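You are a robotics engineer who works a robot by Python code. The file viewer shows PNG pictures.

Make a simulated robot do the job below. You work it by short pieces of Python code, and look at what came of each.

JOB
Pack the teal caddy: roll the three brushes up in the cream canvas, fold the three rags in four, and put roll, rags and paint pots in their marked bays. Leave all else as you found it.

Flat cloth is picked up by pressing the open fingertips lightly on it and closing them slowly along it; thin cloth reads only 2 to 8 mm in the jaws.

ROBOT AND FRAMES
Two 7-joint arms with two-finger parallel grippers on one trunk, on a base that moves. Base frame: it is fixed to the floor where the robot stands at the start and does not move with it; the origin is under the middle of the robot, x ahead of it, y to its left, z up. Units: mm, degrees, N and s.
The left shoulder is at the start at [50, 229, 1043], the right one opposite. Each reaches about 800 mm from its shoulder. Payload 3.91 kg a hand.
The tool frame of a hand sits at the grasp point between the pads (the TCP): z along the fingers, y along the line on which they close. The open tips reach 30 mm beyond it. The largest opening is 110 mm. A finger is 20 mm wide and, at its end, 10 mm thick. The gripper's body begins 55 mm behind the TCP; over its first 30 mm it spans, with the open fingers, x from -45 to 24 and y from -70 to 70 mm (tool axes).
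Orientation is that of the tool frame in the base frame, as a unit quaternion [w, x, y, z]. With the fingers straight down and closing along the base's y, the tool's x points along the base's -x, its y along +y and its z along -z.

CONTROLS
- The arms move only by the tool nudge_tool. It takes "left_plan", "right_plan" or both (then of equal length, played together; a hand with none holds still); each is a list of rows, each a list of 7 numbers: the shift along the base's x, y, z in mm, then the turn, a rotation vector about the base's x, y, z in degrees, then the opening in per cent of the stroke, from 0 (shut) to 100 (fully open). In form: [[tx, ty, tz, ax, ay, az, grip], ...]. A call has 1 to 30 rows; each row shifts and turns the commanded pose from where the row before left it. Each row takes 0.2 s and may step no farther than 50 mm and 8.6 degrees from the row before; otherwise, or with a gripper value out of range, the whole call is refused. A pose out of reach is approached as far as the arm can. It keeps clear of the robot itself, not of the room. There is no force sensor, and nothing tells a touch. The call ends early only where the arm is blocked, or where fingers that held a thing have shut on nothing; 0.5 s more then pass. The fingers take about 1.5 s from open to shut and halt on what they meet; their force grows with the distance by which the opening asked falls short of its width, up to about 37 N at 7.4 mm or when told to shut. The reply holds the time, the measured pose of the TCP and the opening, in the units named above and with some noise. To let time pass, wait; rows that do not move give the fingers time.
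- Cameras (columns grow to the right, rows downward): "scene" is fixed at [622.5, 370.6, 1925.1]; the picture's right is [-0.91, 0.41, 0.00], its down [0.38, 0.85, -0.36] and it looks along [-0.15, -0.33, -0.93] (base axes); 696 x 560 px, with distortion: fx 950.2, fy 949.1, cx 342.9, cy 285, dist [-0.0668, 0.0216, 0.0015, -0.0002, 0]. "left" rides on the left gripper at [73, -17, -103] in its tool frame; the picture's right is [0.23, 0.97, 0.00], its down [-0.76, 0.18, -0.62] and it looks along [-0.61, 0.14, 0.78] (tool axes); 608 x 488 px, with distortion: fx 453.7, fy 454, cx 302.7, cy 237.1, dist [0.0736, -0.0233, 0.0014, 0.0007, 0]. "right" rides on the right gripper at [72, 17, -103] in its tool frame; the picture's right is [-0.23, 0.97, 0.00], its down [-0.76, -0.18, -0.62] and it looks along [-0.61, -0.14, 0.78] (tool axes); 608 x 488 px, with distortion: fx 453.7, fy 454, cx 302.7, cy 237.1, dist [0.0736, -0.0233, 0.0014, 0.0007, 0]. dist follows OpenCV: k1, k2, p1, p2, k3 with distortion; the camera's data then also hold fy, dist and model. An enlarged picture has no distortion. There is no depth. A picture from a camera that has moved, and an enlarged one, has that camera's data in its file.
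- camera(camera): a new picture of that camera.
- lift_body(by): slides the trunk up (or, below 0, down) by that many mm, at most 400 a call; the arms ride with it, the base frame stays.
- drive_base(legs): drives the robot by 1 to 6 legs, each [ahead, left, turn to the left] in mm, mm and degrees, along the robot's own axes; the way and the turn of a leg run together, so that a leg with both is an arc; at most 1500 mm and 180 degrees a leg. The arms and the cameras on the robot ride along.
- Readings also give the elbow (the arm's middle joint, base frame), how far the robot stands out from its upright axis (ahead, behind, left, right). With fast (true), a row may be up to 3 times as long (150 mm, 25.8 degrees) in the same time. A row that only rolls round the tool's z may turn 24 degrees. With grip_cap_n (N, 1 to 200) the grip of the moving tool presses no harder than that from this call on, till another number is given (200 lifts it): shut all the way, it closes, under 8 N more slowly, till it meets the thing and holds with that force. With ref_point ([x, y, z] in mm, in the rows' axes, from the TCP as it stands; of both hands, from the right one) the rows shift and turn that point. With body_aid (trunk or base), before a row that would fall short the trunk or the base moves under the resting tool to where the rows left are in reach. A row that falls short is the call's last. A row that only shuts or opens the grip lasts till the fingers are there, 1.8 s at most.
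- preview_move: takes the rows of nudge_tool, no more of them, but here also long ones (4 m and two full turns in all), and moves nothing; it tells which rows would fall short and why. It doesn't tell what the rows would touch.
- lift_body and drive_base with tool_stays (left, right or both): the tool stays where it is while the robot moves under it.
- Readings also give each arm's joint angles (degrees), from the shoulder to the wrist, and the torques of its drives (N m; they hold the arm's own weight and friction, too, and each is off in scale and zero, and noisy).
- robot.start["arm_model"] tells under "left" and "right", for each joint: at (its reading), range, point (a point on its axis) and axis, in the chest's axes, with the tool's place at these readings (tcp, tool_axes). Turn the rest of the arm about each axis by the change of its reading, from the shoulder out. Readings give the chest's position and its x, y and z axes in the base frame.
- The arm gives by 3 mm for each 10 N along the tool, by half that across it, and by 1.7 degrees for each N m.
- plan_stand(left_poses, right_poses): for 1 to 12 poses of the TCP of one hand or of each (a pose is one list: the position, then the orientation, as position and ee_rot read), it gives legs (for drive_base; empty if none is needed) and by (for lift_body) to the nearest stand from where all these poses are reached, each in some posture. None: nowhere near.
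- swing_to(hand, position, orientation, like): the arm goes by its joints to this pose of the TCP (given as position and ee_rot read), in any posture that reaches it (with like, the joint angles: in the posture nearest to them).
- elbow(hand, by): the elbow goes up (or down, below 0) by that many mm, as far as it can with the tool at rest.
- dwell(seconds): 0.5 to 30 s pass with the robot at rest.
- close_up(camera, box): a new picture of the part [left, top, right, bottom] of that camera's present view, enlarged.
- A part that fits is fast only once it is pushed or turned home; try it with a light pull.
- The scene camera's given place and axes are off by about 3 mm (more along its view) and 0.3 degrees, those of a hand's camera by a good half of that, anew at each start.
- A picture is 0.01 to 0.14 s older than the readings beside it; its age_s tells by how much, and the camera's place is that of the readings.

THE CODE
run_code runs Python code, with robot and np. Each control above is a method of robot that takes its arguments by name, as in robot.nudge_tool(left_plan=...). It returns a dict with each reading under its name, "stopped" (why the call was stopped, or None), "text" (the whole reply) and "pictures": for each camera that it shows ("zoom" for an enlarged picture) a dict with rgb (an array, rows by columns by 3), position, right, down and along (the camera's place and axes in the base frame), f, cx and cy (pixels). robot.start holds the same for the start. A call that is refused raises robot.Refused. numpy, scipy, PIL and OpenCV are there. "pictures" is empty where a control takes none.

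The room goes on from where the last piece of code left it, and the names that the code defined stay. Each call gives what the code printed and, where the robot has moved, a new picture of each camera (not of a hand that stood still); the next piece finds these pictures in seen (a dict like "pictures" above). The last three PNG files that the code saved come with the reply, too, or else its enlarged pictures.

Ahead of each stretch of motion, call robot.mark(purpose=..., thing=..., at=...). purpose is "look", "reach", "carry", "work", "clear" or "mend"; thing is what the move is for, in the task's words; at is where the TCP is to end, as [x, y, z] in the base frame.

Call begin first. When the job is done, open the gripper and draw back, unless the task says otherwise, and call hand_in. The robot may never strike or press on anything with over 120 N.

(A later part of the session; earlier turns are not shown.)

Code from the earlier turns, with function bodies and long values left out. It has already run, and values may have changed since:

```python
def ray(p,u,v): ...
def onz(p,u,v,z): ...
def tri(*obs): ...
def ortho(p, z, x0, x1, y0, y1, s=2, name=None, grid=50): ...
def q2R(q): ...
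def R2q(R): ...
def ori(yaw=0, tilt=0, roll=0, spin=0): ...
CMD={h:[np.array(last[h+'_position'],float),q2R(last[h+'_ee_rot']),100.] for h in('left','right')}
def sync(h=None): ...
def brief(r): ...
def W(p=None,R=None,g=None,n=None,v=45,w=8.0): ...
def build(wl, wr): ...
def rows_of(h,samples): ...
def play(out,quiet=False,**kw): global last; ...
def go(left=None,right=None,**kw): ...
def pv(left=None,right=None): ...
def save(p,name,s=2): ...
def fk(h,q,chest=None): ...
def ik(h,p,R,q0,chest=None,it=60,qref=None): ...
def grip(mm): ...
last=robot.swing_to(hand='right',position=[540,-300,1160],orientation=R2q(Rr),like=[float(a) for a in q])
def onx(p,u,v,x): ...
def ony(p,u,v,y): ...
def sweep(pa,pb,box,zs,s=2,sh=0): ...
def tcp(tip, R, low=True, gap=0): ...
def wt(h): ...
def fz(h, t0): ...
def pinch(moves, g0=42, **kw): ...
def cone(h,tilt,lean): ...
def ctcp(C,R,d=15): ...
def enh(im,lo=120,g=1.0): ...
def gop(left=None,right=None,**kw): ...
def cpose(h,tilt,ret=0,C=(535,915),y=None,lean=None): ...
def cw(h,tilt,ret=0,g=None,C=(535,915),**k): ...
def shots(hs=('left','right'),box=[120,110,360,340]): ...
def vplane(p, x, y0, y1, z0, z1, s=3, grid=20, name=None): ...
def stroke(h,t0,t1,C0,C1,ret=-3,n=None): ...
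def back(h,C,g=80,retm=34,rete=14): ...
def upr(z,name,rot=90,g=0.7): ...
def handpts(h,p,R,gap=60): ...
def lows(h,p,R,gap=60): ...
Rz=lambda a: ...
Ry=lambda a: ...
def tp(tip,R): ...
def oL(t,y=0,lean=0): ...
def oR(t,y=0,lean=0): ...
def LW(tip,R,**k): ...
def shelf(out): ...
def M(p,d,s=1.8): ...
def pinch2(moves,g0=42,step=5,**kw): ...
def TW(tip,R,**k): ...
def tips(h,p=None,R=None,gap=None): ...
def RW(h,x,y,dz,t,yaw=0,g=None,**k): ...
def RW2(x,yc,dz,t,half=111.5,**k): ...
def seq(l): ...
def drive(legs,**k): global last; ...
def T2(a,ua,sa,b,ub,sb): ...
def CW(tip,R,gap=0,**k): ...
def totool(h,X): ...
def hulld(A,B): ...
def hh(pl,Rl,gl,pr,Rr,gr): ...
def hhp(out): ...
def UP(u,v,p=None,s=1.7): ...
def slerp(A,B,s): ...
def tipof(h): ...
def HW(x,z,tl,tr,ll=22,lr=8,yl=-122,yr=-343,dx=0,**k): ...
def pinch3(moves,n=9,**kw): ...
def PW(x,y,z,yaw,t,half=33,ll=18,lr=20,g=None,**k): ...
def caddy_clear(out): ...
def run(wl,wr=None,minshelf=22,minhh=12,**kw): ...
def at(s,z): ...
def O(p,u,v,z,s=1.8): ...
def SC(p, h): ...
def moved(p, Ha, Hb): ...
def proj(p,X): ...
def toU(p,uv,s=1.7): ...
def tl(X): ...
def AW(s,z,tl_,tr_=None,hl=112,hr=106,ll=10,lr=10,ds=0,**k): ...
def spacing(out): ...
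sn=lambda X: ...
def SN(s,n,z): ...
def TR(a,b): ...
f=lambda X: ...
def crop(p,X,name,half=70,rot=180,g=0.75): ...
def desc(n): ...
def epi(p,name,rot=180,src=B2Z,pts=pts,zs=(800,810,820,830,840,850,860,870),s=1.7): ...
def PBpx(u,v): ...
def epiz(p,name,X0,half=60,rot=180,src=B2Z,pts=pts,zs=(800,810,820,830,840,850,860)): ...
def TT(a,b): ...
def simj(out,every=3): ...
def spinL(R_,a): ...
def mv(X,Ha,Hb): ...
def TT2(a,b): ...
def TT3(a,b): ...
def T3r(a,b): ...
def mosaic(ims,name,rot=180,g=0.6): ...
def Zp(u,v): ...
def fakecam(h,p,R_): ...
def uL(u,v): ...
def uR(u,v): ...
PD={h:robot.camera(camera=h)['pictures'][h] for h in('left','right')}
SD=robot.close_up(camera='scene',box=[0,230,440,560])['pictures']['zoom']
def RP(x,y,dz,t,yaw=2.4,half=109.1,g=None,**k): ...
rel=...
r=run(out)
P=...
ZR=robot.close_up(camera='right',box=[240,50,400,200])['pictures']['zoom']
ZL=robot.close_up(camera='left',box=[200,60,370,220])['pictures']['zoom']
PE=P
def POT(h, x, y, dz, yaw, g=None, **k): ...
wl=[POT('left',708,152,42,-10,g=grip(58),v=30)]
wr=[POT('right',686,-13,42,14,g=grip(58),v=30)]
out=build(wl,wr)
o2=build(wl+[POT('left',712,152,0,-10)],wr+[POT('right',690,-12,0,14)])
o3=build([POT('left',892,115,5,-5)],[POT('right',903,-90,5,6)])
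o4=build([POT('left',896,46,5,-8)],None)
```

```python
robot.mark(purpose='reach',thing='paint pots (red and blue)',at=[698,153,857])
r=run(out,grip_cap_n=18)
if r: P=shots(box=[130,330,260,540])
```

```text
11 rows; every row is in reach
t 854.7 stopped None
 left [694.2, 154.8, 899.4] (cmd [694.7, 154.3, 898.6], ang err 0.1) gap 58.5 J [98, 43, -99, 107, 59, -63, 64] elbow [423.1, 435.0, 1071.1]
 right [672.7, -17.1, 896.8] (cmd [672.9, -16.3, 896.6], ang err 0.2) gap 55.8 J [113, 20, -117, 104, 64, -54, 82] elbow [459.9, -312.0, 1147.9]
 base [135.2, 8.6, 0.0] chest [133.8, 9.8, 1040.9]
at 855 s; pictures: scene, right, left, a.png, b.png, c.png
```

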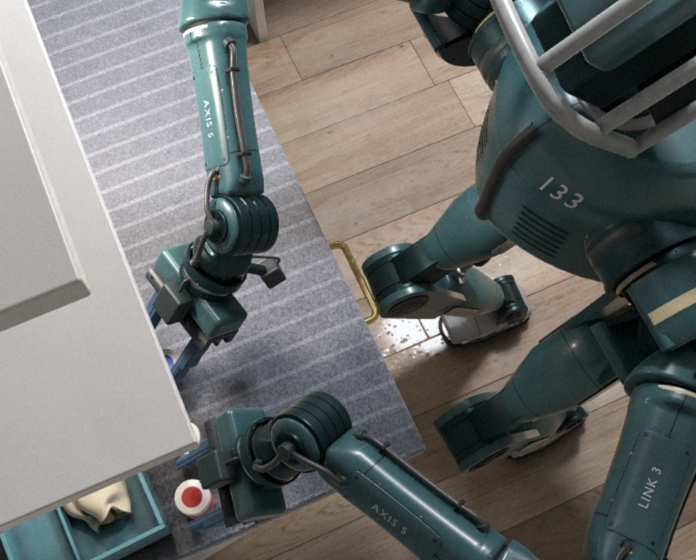

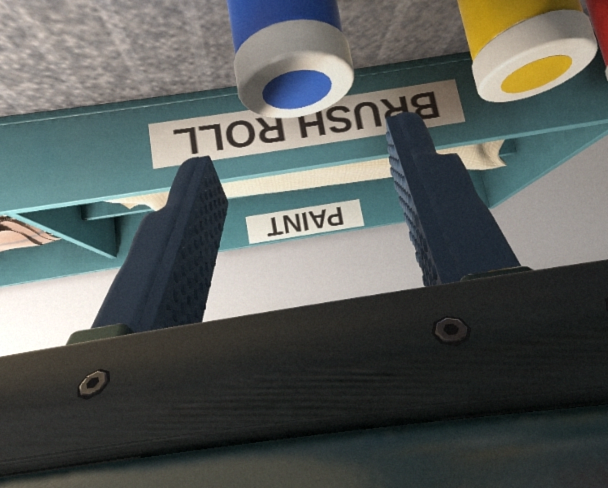

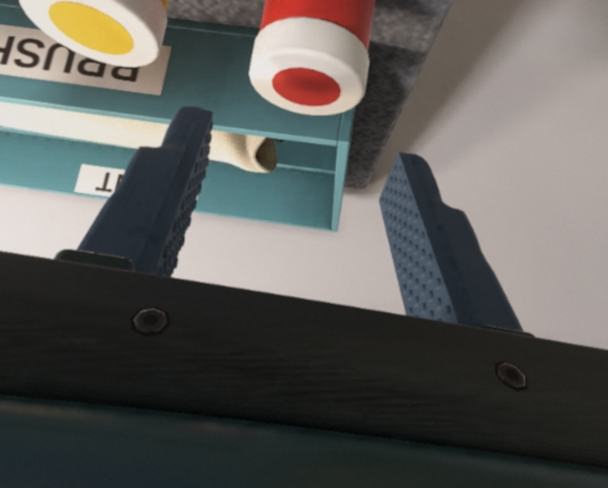

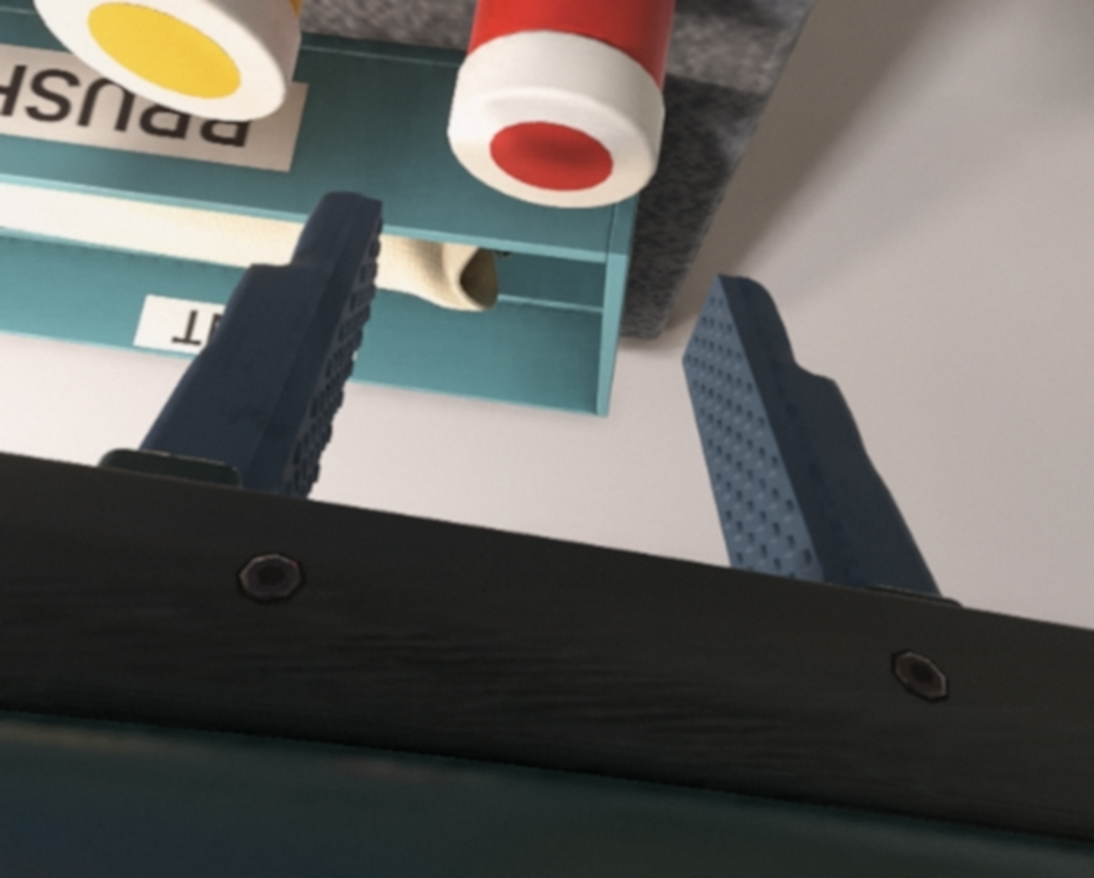

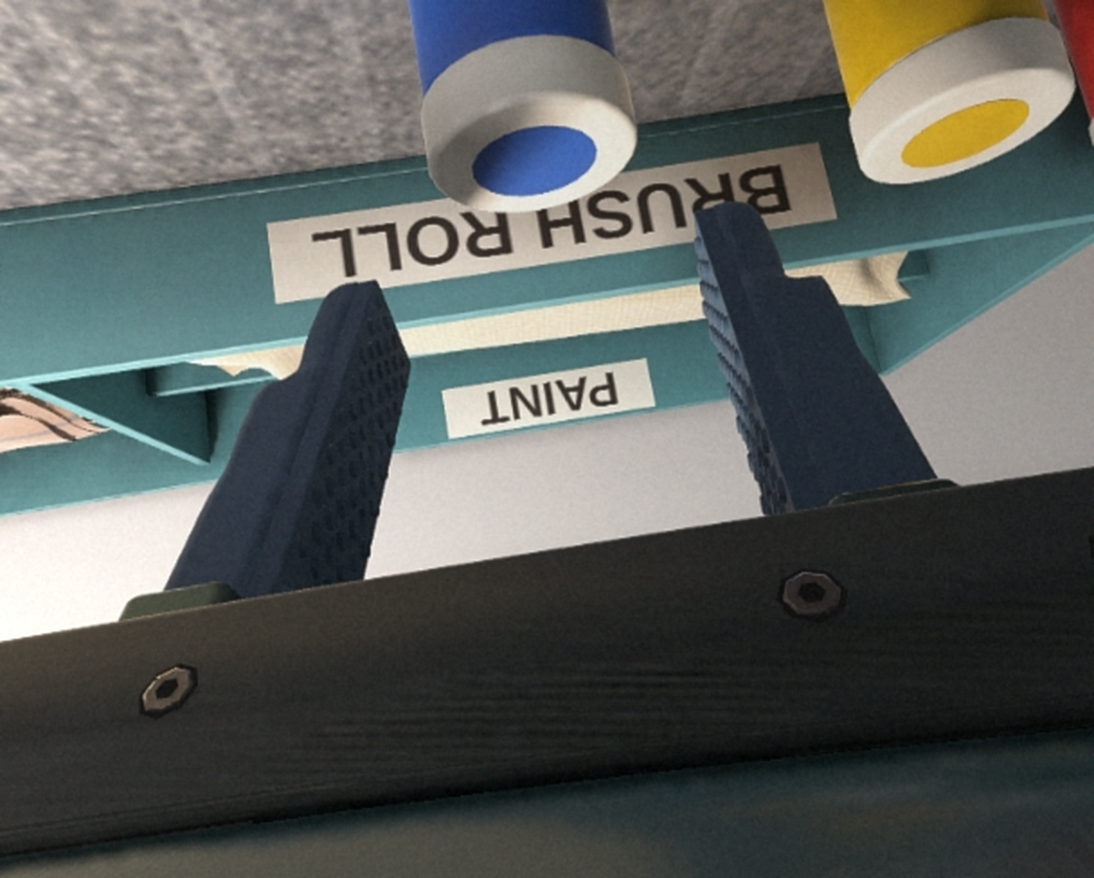

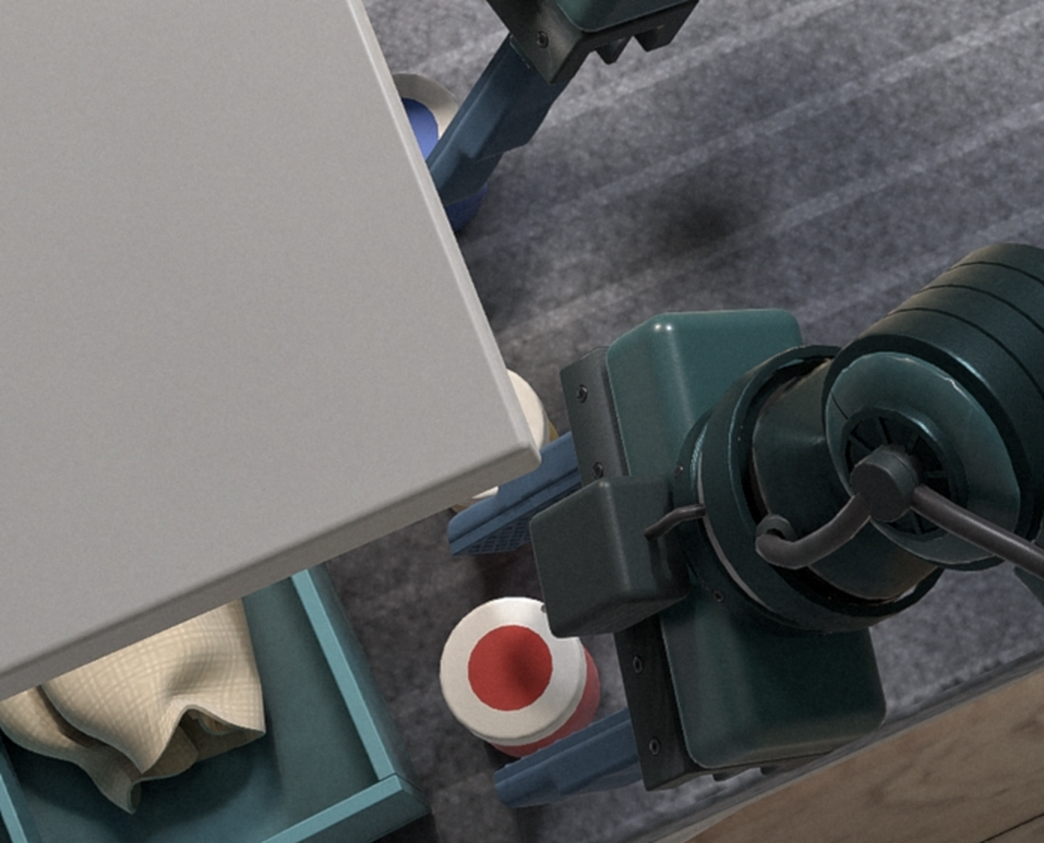

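```python
P2=shots(box=[100,90,400,340])
print(T2(PE['left'],(68,76),1.8,P['left'],(552,156),1.8))
print(T2(PD['right'],(873,257),1.8,P['right'],(535,161),1.8))
for h,uv in (('left',(552,156)),('left',(165,50)),('right',(535,161))):
    print(h,[O(P[h],*uv,z).round(1) for z in (848,851)])
```

```text
(array([711.9, 148.8, 850.1]), [0.3, 0.3])
(array([691. , -10.3, 847.7]), [0.7, 0.7])
left [array([715.7, 148.2, 848. ]), array([710.5, 148.6, 851. ])]
left [array([699.9,  79.9, 848. ]), array([695.3,  82.7, 851. ])]
right [array([691.5,  -9.7, 848. ]), array([686.3, -10.5, 851. ])]
at 855 s; pictures: a.png, b.png, c.png
```

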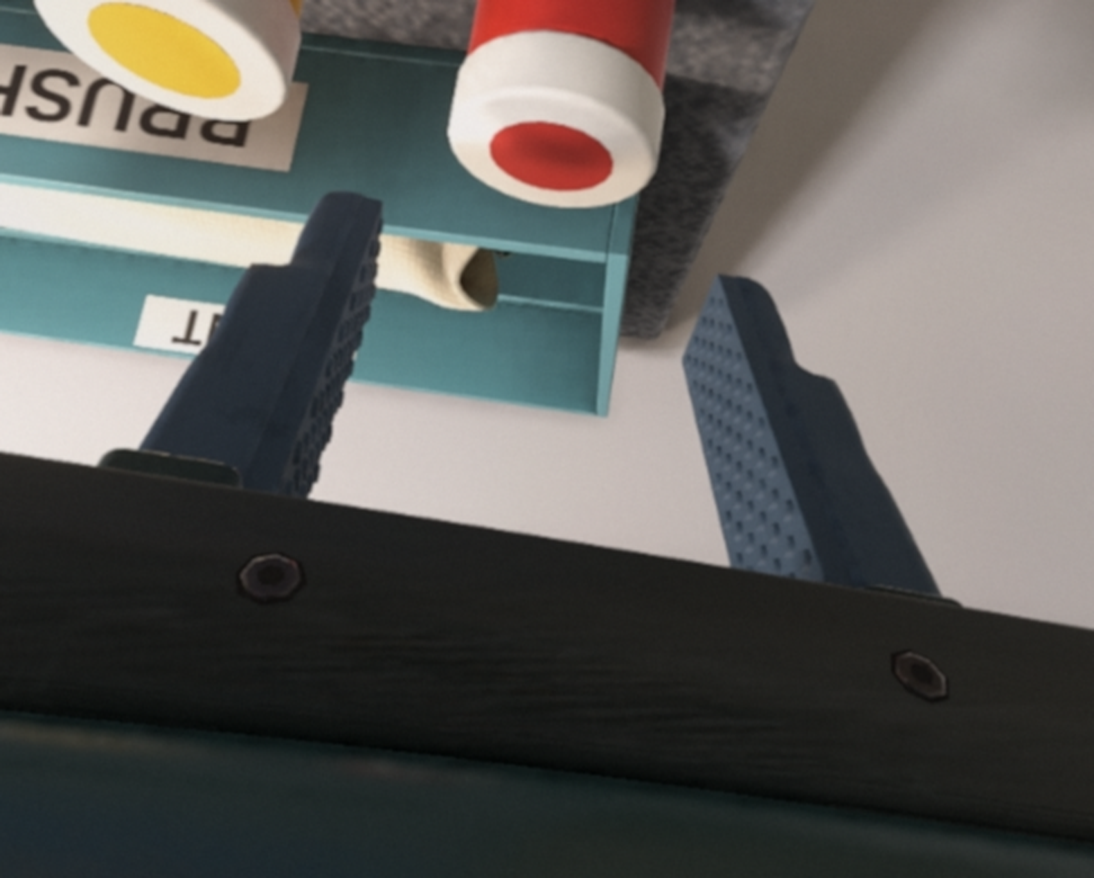

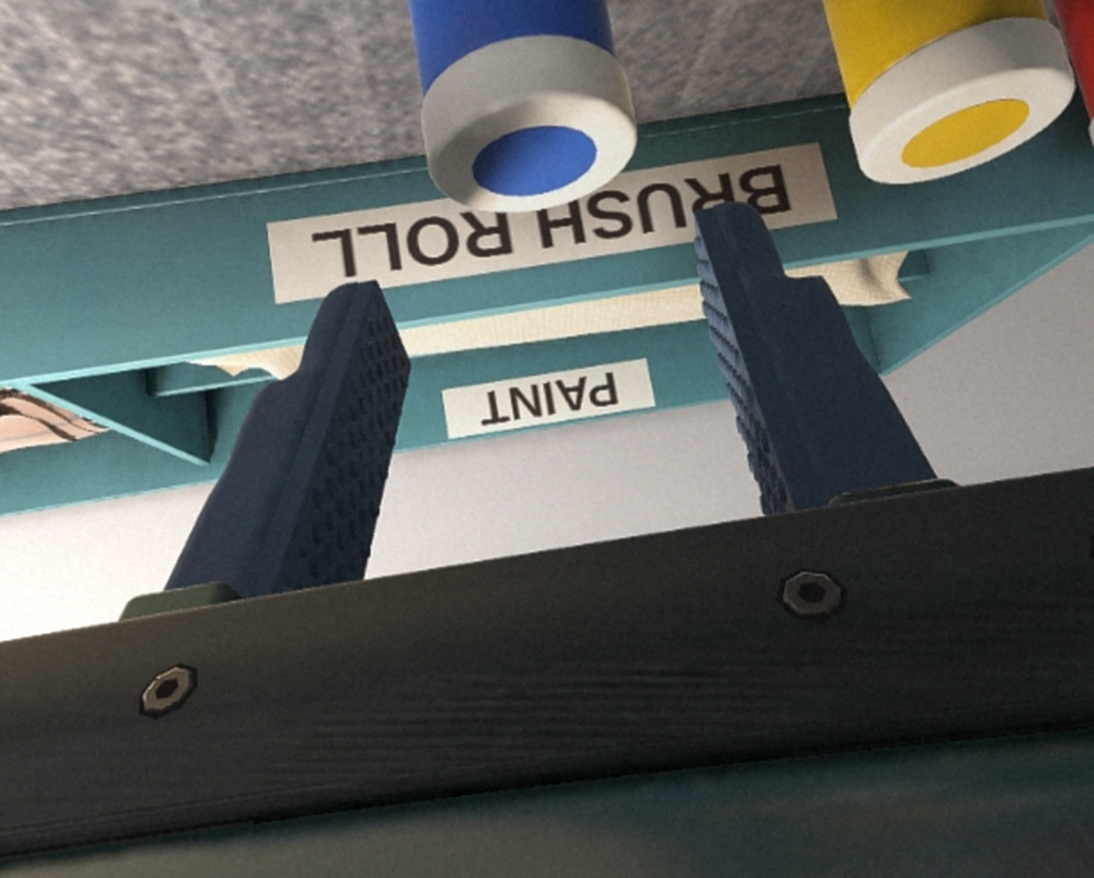

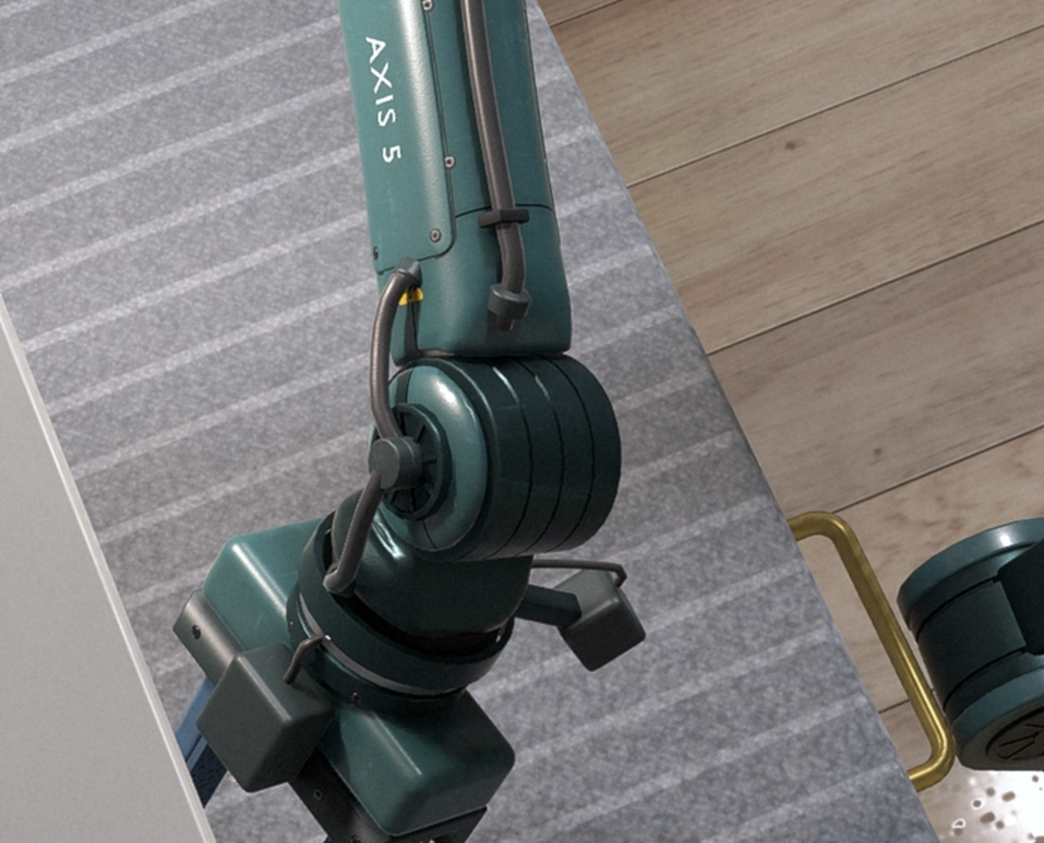

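```python
robot.mark(purpose='reach',thing='paint pots',at=POT('left',711.5,149.5,0,-10)['p'].round().tolist())
r=run([POT('left',711.5,149.5,14,-10,g=grip(54),v=25),POT('left',711.5,149.5,0,-10,g=grip(54),v=14),W(g=0,n=1)],
      [POT('right',690.5,-10.8,14,14,g=grip(54),v=25),POT('right',690.5,-10.8,0,14,g=grip(54),v=14),W(g=0,n=1)],grip_cap_n=18)
P3=shots(box=None)
```

```text
4 rows; every row is in reach
t 856.9 stopped None
 left [698.2, 152.1, 857.2] (cmd [698.2, 151.8, 856.6], ang err 0.2) gap 38.8 J [93, 42, -101, 106, 53, -60, 67] elbow [429.0, 430.0, 1050.1]
 right [676.6, -14.4, 854.7] (cmd [677.4, -14.1, 854.6], ang err 0.1) gap 38.8 J [108, 19, -120, 102, 58, -52, 86] elbow [470.1, -303.0, 1126.0]
 base [135.1, 8.6, 0.0] chest [133.4, 9.8, 1042.4]
at 857 s; pictures: scene, right, left, a.png, b.png
```

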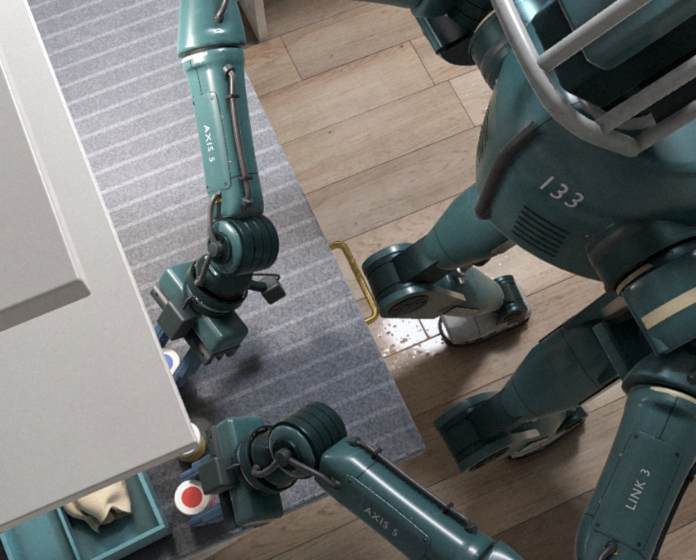

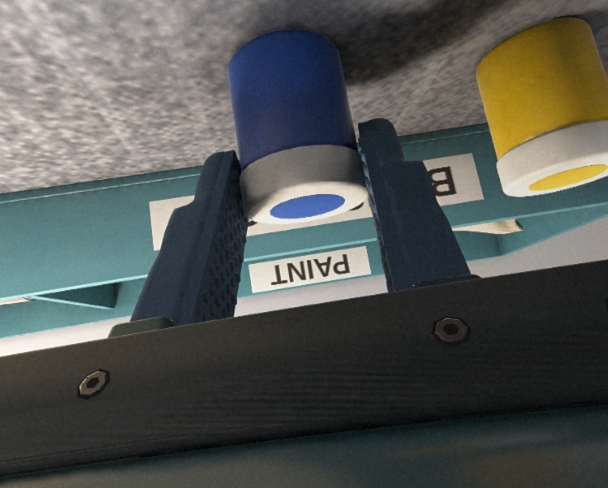

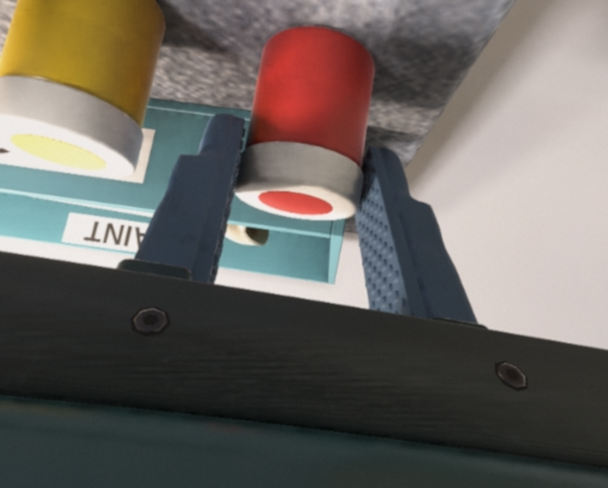

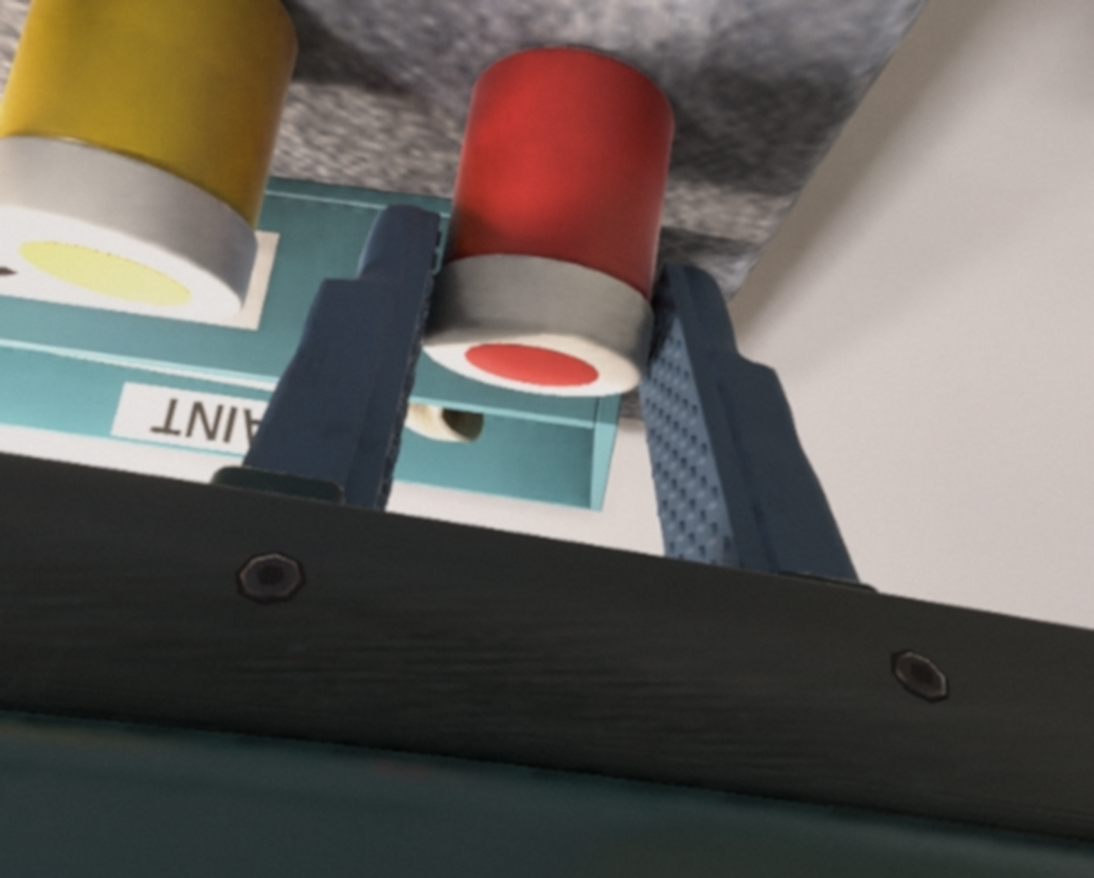

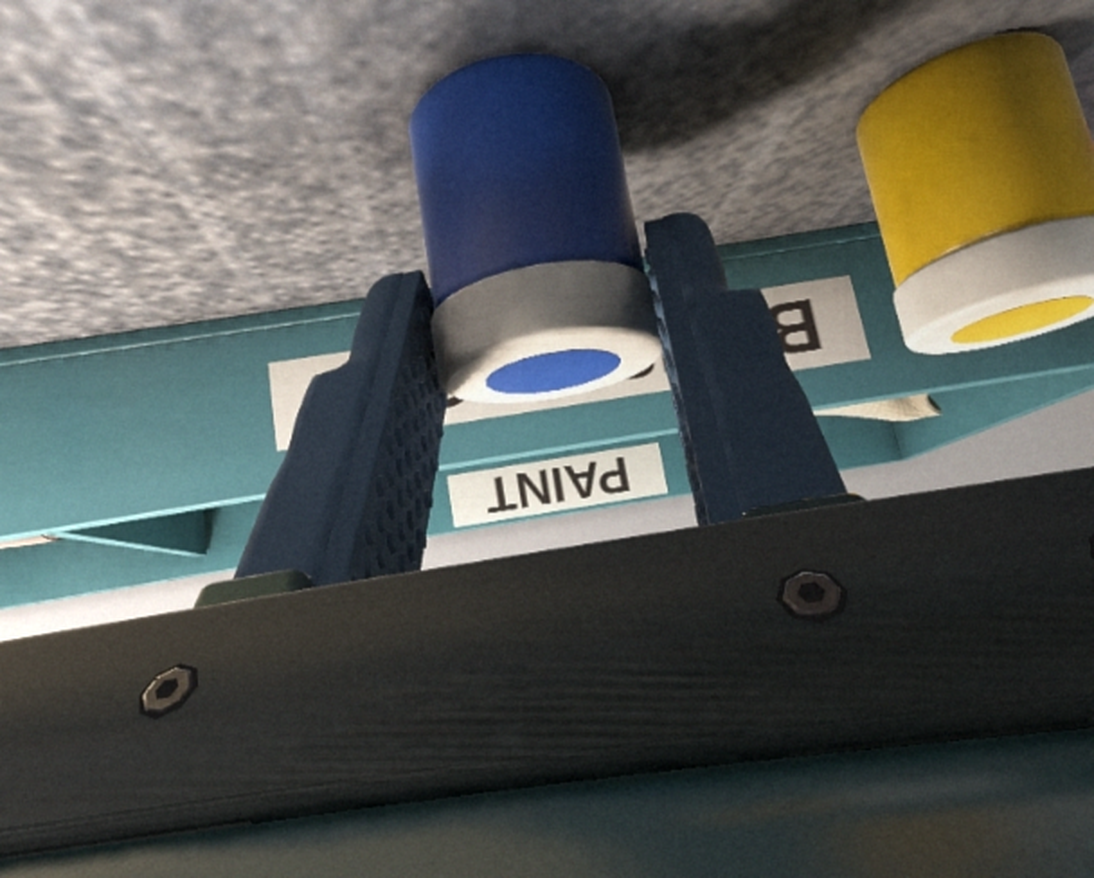

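```python
robot.mark(purpose='carry',thing='paint pots',at=POT('left',892,115,5,-5)['p'].round().tolist())
r=run([POT('left',711.5,149.5,20,-10,v=20),POT('left',716,148,55,-10,v=35),POT('left',745,142,74,-9,v=36),POT('left',860,120,74,-6,v=40),POT('left',886,115,66,-5,v=28),POT('left',890,115,48,-5,v=20)],
      [POT('right',690.5,-10.8,20,14,v=20),POT('right',697,-14,55,14,v=35),POT('right',730,-26,74,12,v=40),POT('right',868,-79,74,7,v=40),POT('right',897,-89,66,6,v=32),POT('right',901,-90,48,6,v=20)])
P4=shots(box=[0,400,230,560])
```

```text
10 rows; every row is in reach
t 859.4 stopped None
 left [876.2, 116.5, 904.5] (cmd [876.6, 116.2, 904.6], ang err 0.2) gap 38.8 J [92, 11, -95, 44, 73, -54, 36] elbow [491.9, 275.0, 1054.2]
 right [888.1, -92.1, 902.9] (cmd [887.6, -91.4, 902.6], ang err 0.3) gap 38.8 J [96, 5, -109, 34, 90, -49, 29] elbow [492.0, -225.8, 1068.9]
 base [135.1, 8.6, 0.0] chest [133.5, 9.9, 1042.7]
at 859 s; pictures: scene, right, left, a.png, b.png, c.png
```

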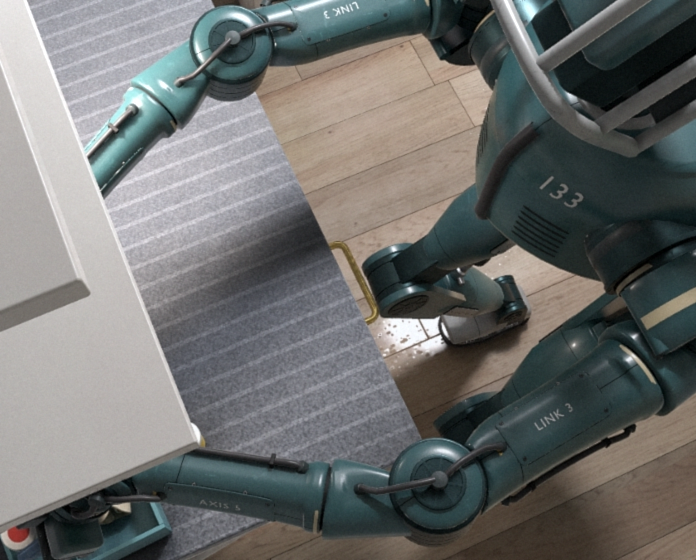

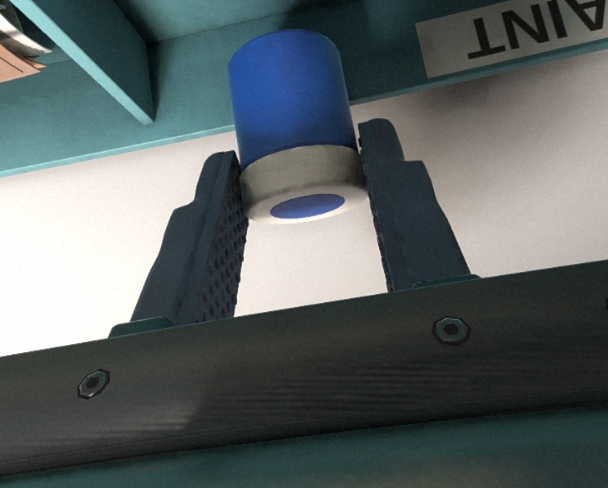

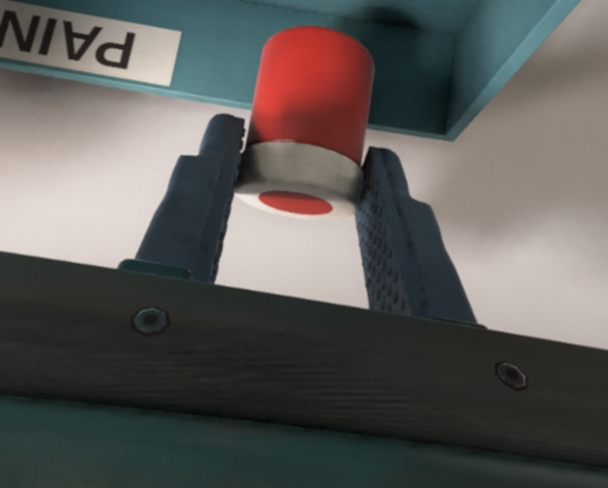

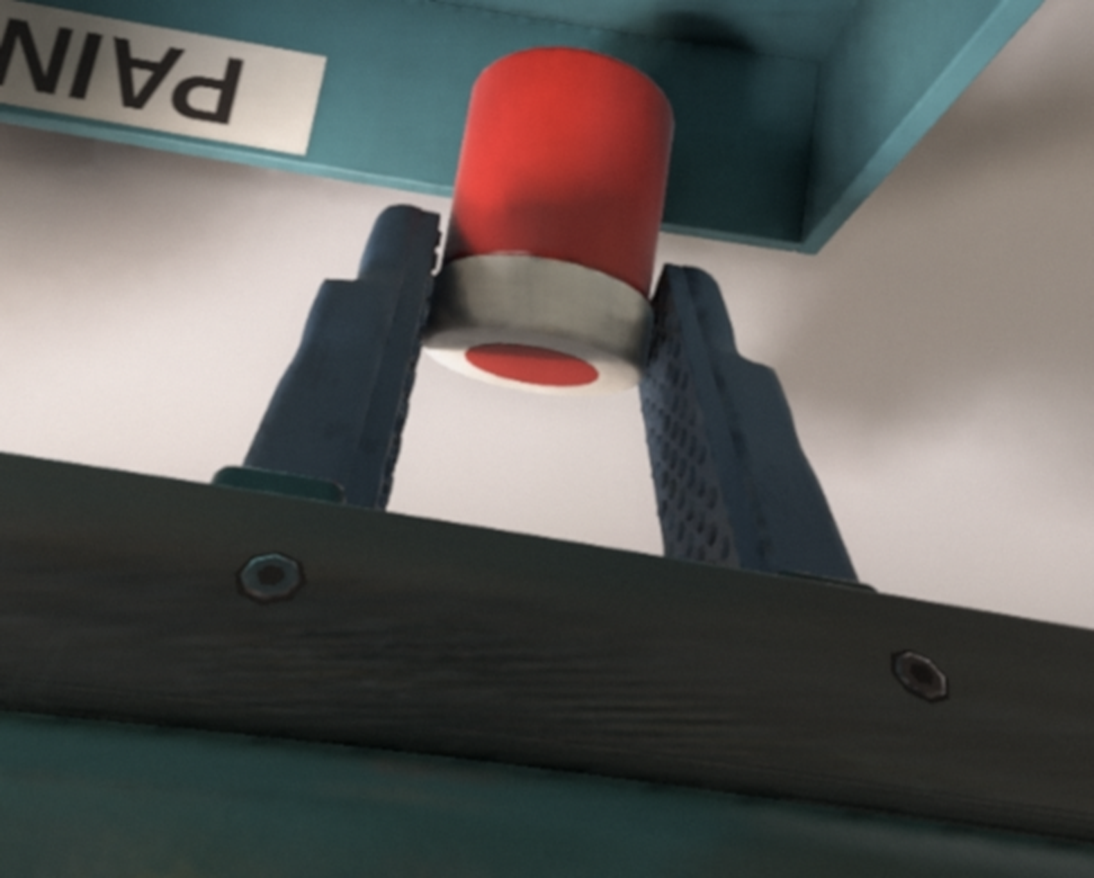

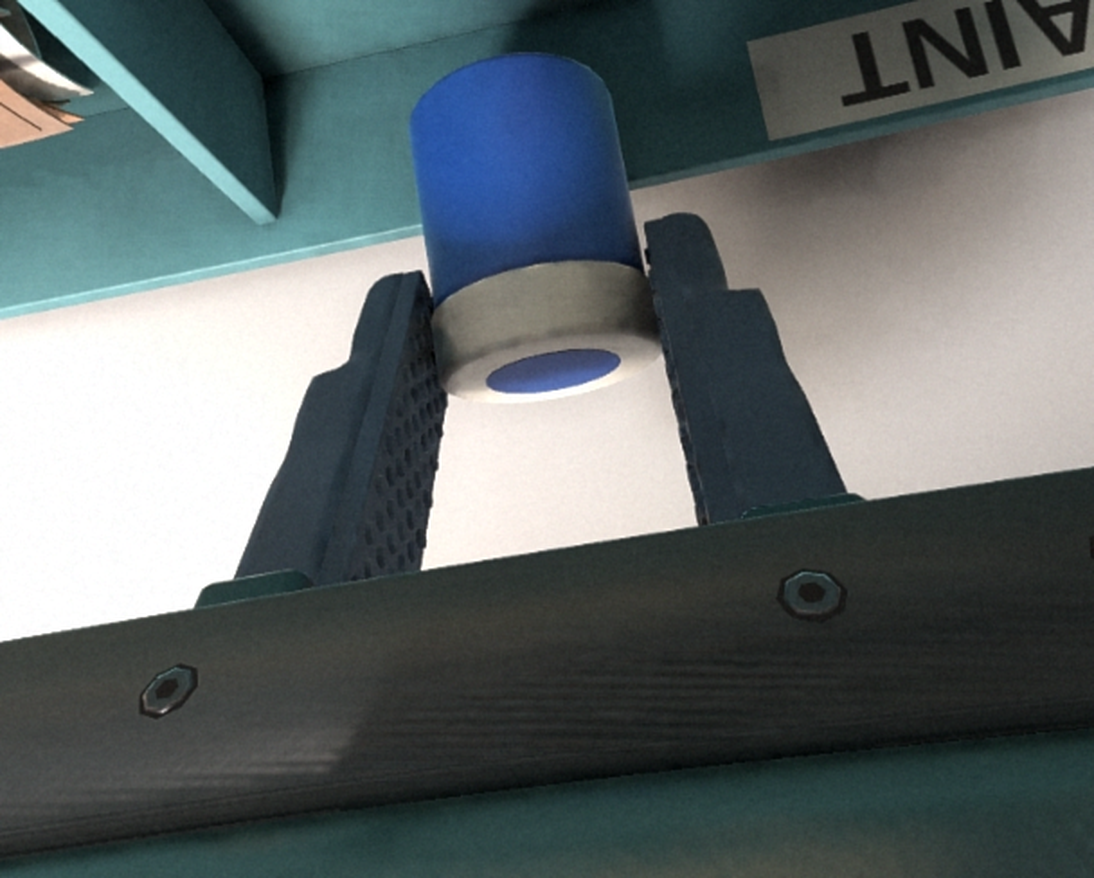

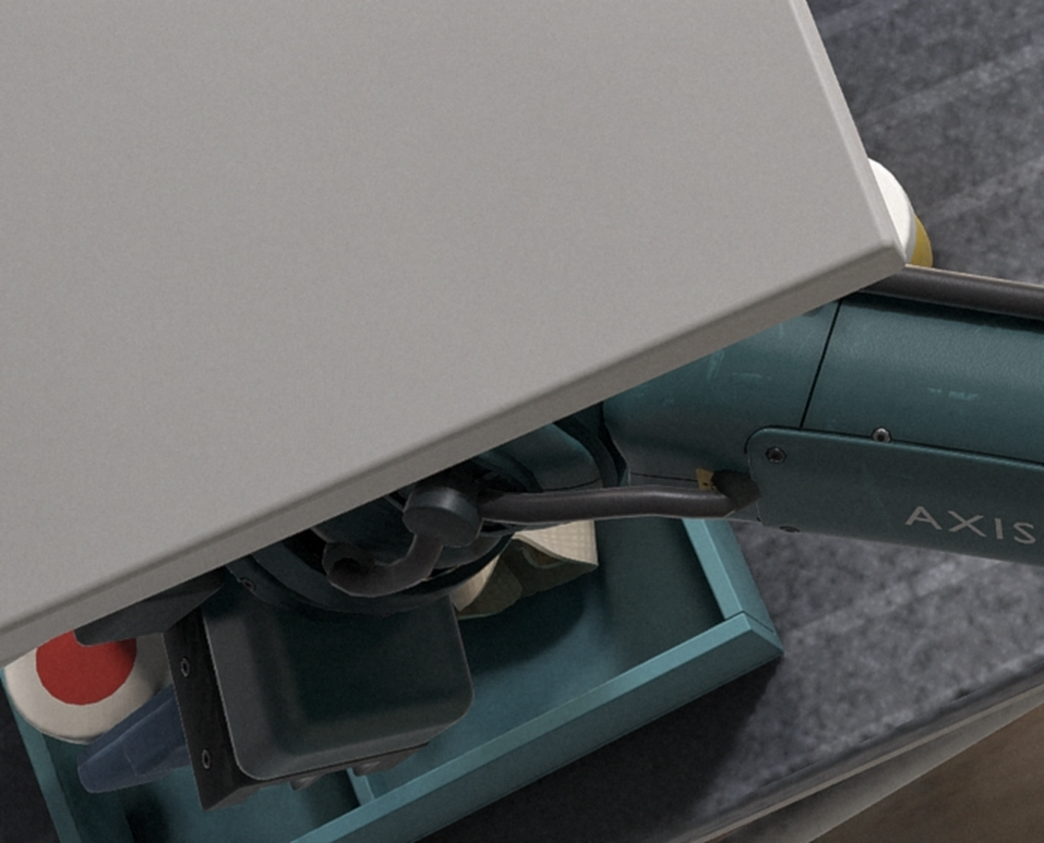

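```python
for uv in [(430,2),(818,62)]: print('L floor',O(P4['left'],*uv,806).round(1))
for uv in [(100,130),(440,185),(803,241)]: print('L top',[O(P4['left'],*uv,z).round(1) for z in (846,850)])
for uv in [(268,79),(500,27)]: print('R floor',O(P4['right'],*uv,804).round(1))
for uv in [(100,287),(410,228),(900,122)]: print('R top',[O(P4['right'],*uv,z).round(1) for z in (846,850)])
print('L pot top',O(P4['left'],532,364,850+48).round(1), 'R',O(P4['right'],553,371,848+48).round(1))
print(T2(P3['left'],(594,506),1.8,P4['left'],(803,241),1.8))
print(T2(P3['right'],(205,553),1.8,P4['right'],(274,218),1.8))
```

```text
L floor [924.4  78.5 806. ]
L floor [919.5 169.5 806. ]
L top [array([937.9,   8.2, 846. ]), array([929.7,  12.7, 850. ])]
L top [array([932.8,  87.3, 846. ]), array([924.8,  88.3, 850. ])]
L top [array([928.2, 173.5, 846. ]), array([920.5, 170.7, 850. ])]
R floor [ 937.6 -147.7  804. ]
R floor [933.4 -90.7 804. ]
R top [array([ 945.9, -195.7,  846. ]), array([ 937.9, -190.9,  850. ])]
R top [array([ 941. , -118.8,  846. ]), array([ 933.1, -117.5,  850. ])]
R top [array([931.6,  -8.5, 846. ]), array([924.2, -12. , 850. ])]
L pot top [888.2 114.  898. ] R [905.5 -90.1 896. ]
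(array([925.8, 172.6, 847.2]), [0.0, 0.0])
(array([ 929.9, -146.4,  844.1]), [0.3, 0.3])
at 859 s; pictures: none, as the robot has not moved
```

```python
o=build([POT('left',892,115,16,-5,v=17),POT('left',892,115,5,-5,v=6)],[POT('right',902.5,-90,16,6,v=17),POT('right',902.5,-90,5,6,v=6)])
caddy_clear(o)
t0={h:None for h in CMD}
print({k:v for k,v in last.items() if 'torq' in k} if isinstance(last,dict) else type(last))
r=run(o)
print({k:v for k,v in r.items() if 'torq' in k})
P5=shots(box=[0,440,170,560])
```

```text
left caddy clearance (19, 'fing', 1, 2)
right caddy clearance (20, 'fing', 1, 2)
{'left_joint torques': [20.04, 0.67, 3.41, -1.25, -0.24, 0.62, -0.06], 'right_joint torques': [16.23, -0.01, 3.85, -2.0, -0.4, 0.59, 0.05]}
4 rows; every row is in reach
t 860.8 stopped None
 left [878.2, 116.2, 864.6] (cmd [878.6, 116.2, 861.6], ang err 0.5) gap 38.8 J [88, 10, -95, 42, 70, -50, 36] elbow [492.8, 270.9, 1032.0]
 right [888.9, -92.6, 860.3] (cmd [889.1, -91.4, 859.6], ang err 0.3) gap 38.8 J [92, 4, -109, 32, 88, -45, 29] elbow [493.9, -222.1, 1044.2]
 base [135.1, 8.6, 0.0] chest [133.0, 9.8, 1042.7]
{'left_joint torques': [16.3, -0.52, 1.8, -1.22, 0.15, 0.0, -0.11], 'right_joint torques': [15.86, -0.39, 3.73, -2.12, -0.2, 0.59, 0.05]}
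at 861 s; pictures: scene, right, left, a.png, b.png, c.png
```

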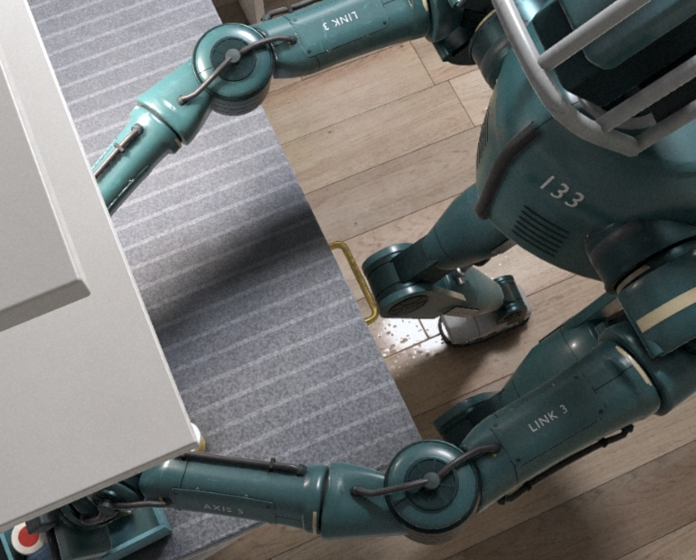

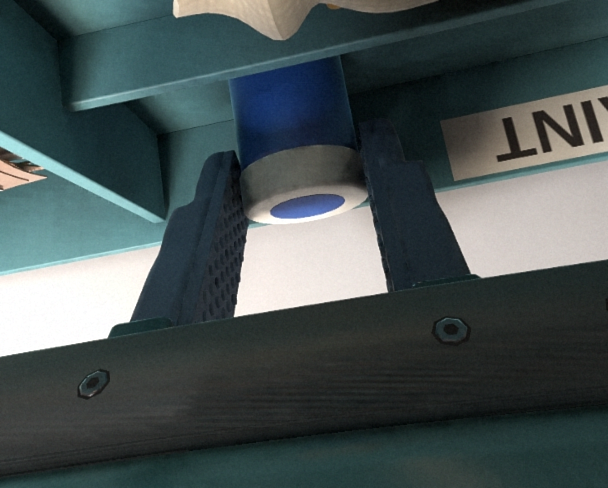

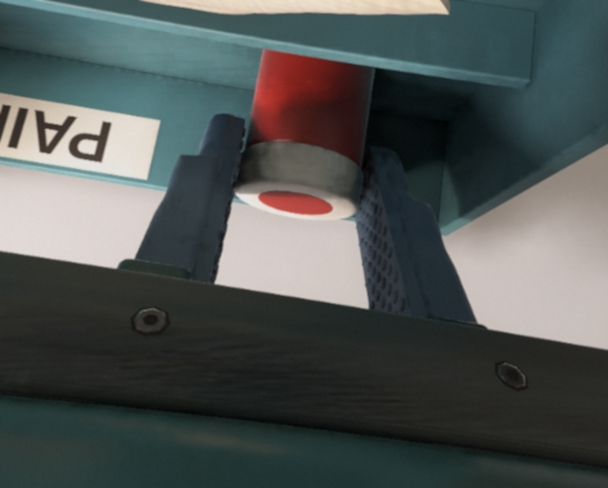

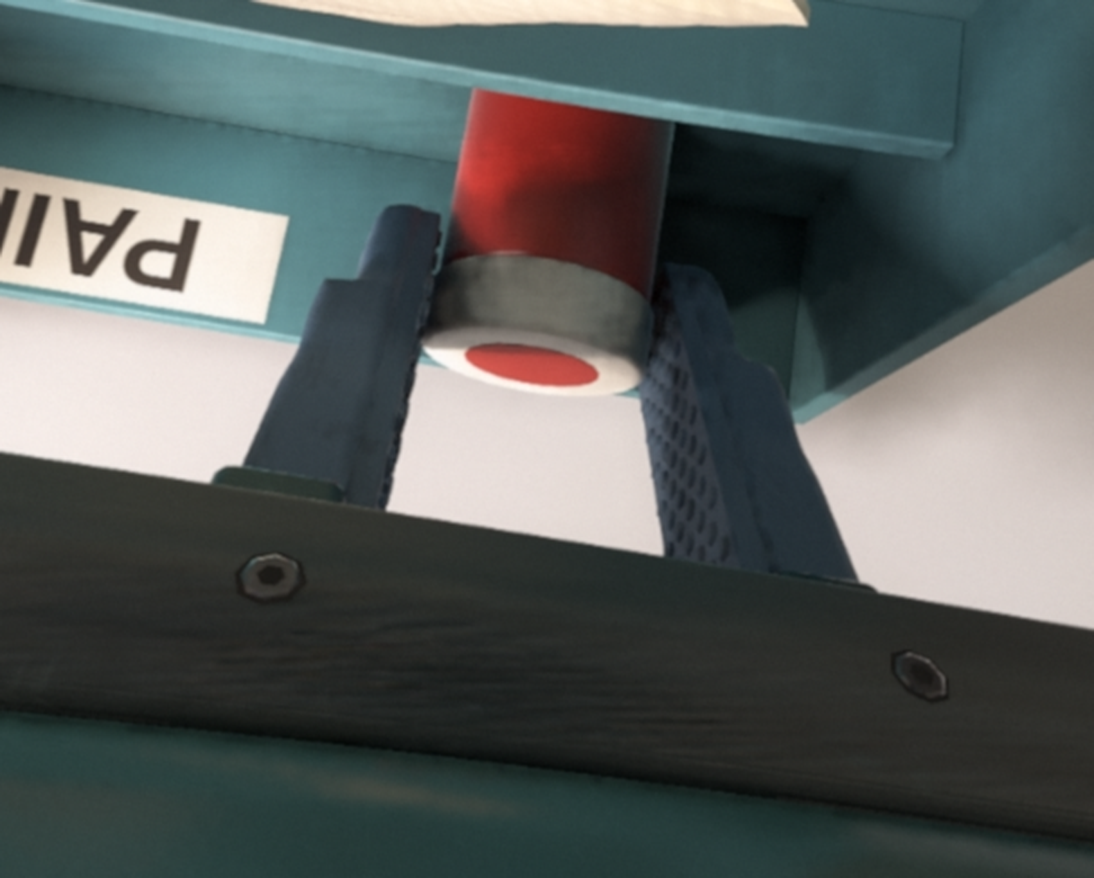

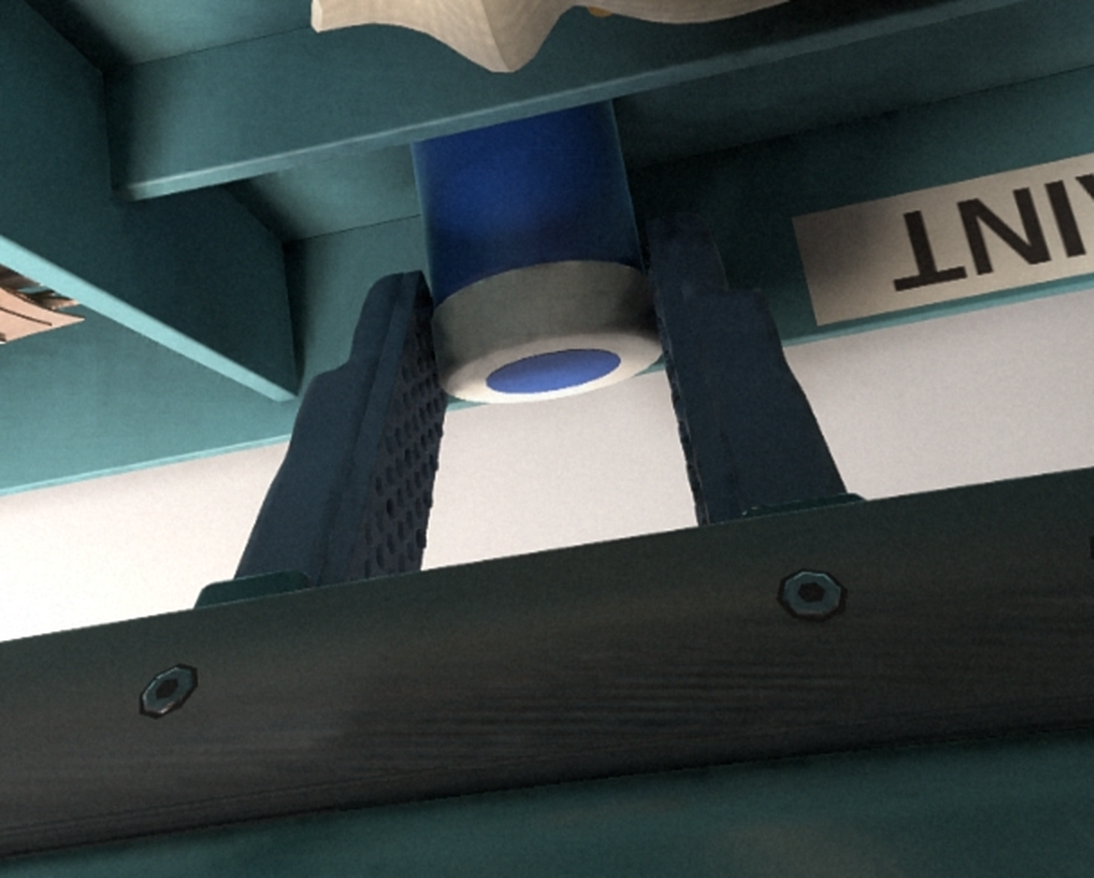

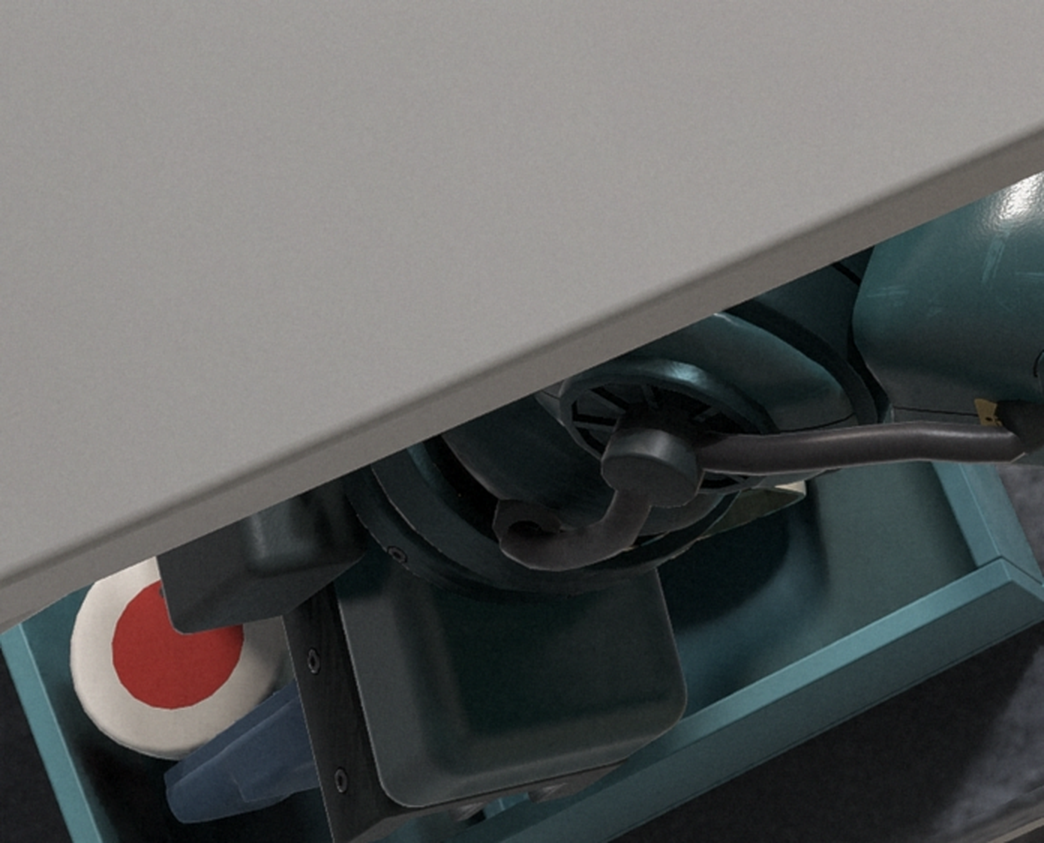

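```python
r=run([POT('left',892,115,7,-5,n=1)],[POT('right',902.5,-90,3,6,n=1)])
print({k:v for k,v in r.items() if 'torq' in k})
```

```text
1 rows; every row is in reach
t 861.4 stopped None
 left [878.4, 116.1, 864.7] (cmd [878.6, 116.2, 863.6], ang err 0.2) gap 38.8 J [88, 10, -95, 42, 70, -51, 36] elbow [493.0, 270.0, 1032.0]
 right [889.2, -92.4, 860.3] (cmd [889.1, -91.4, 857.6], ang err 0.2) gap 38.8 J [92, 4, -109, 32, 88, -45, 29] elbow [493.9, -222.1, 1044.2]
 base [135.2, 8.5, 0.0] chest [133.0, 9.8, 1042.7]
{'left_joint torques': [17.83, -0.43, 2.74, -1.11, -0.07, 0.3, -0.04], 'right_joint torques': [14.45, -0.03, 3.39, -1.09, -0.14, 0.38, 0.08]}
at 861 s; pictures: scene
```

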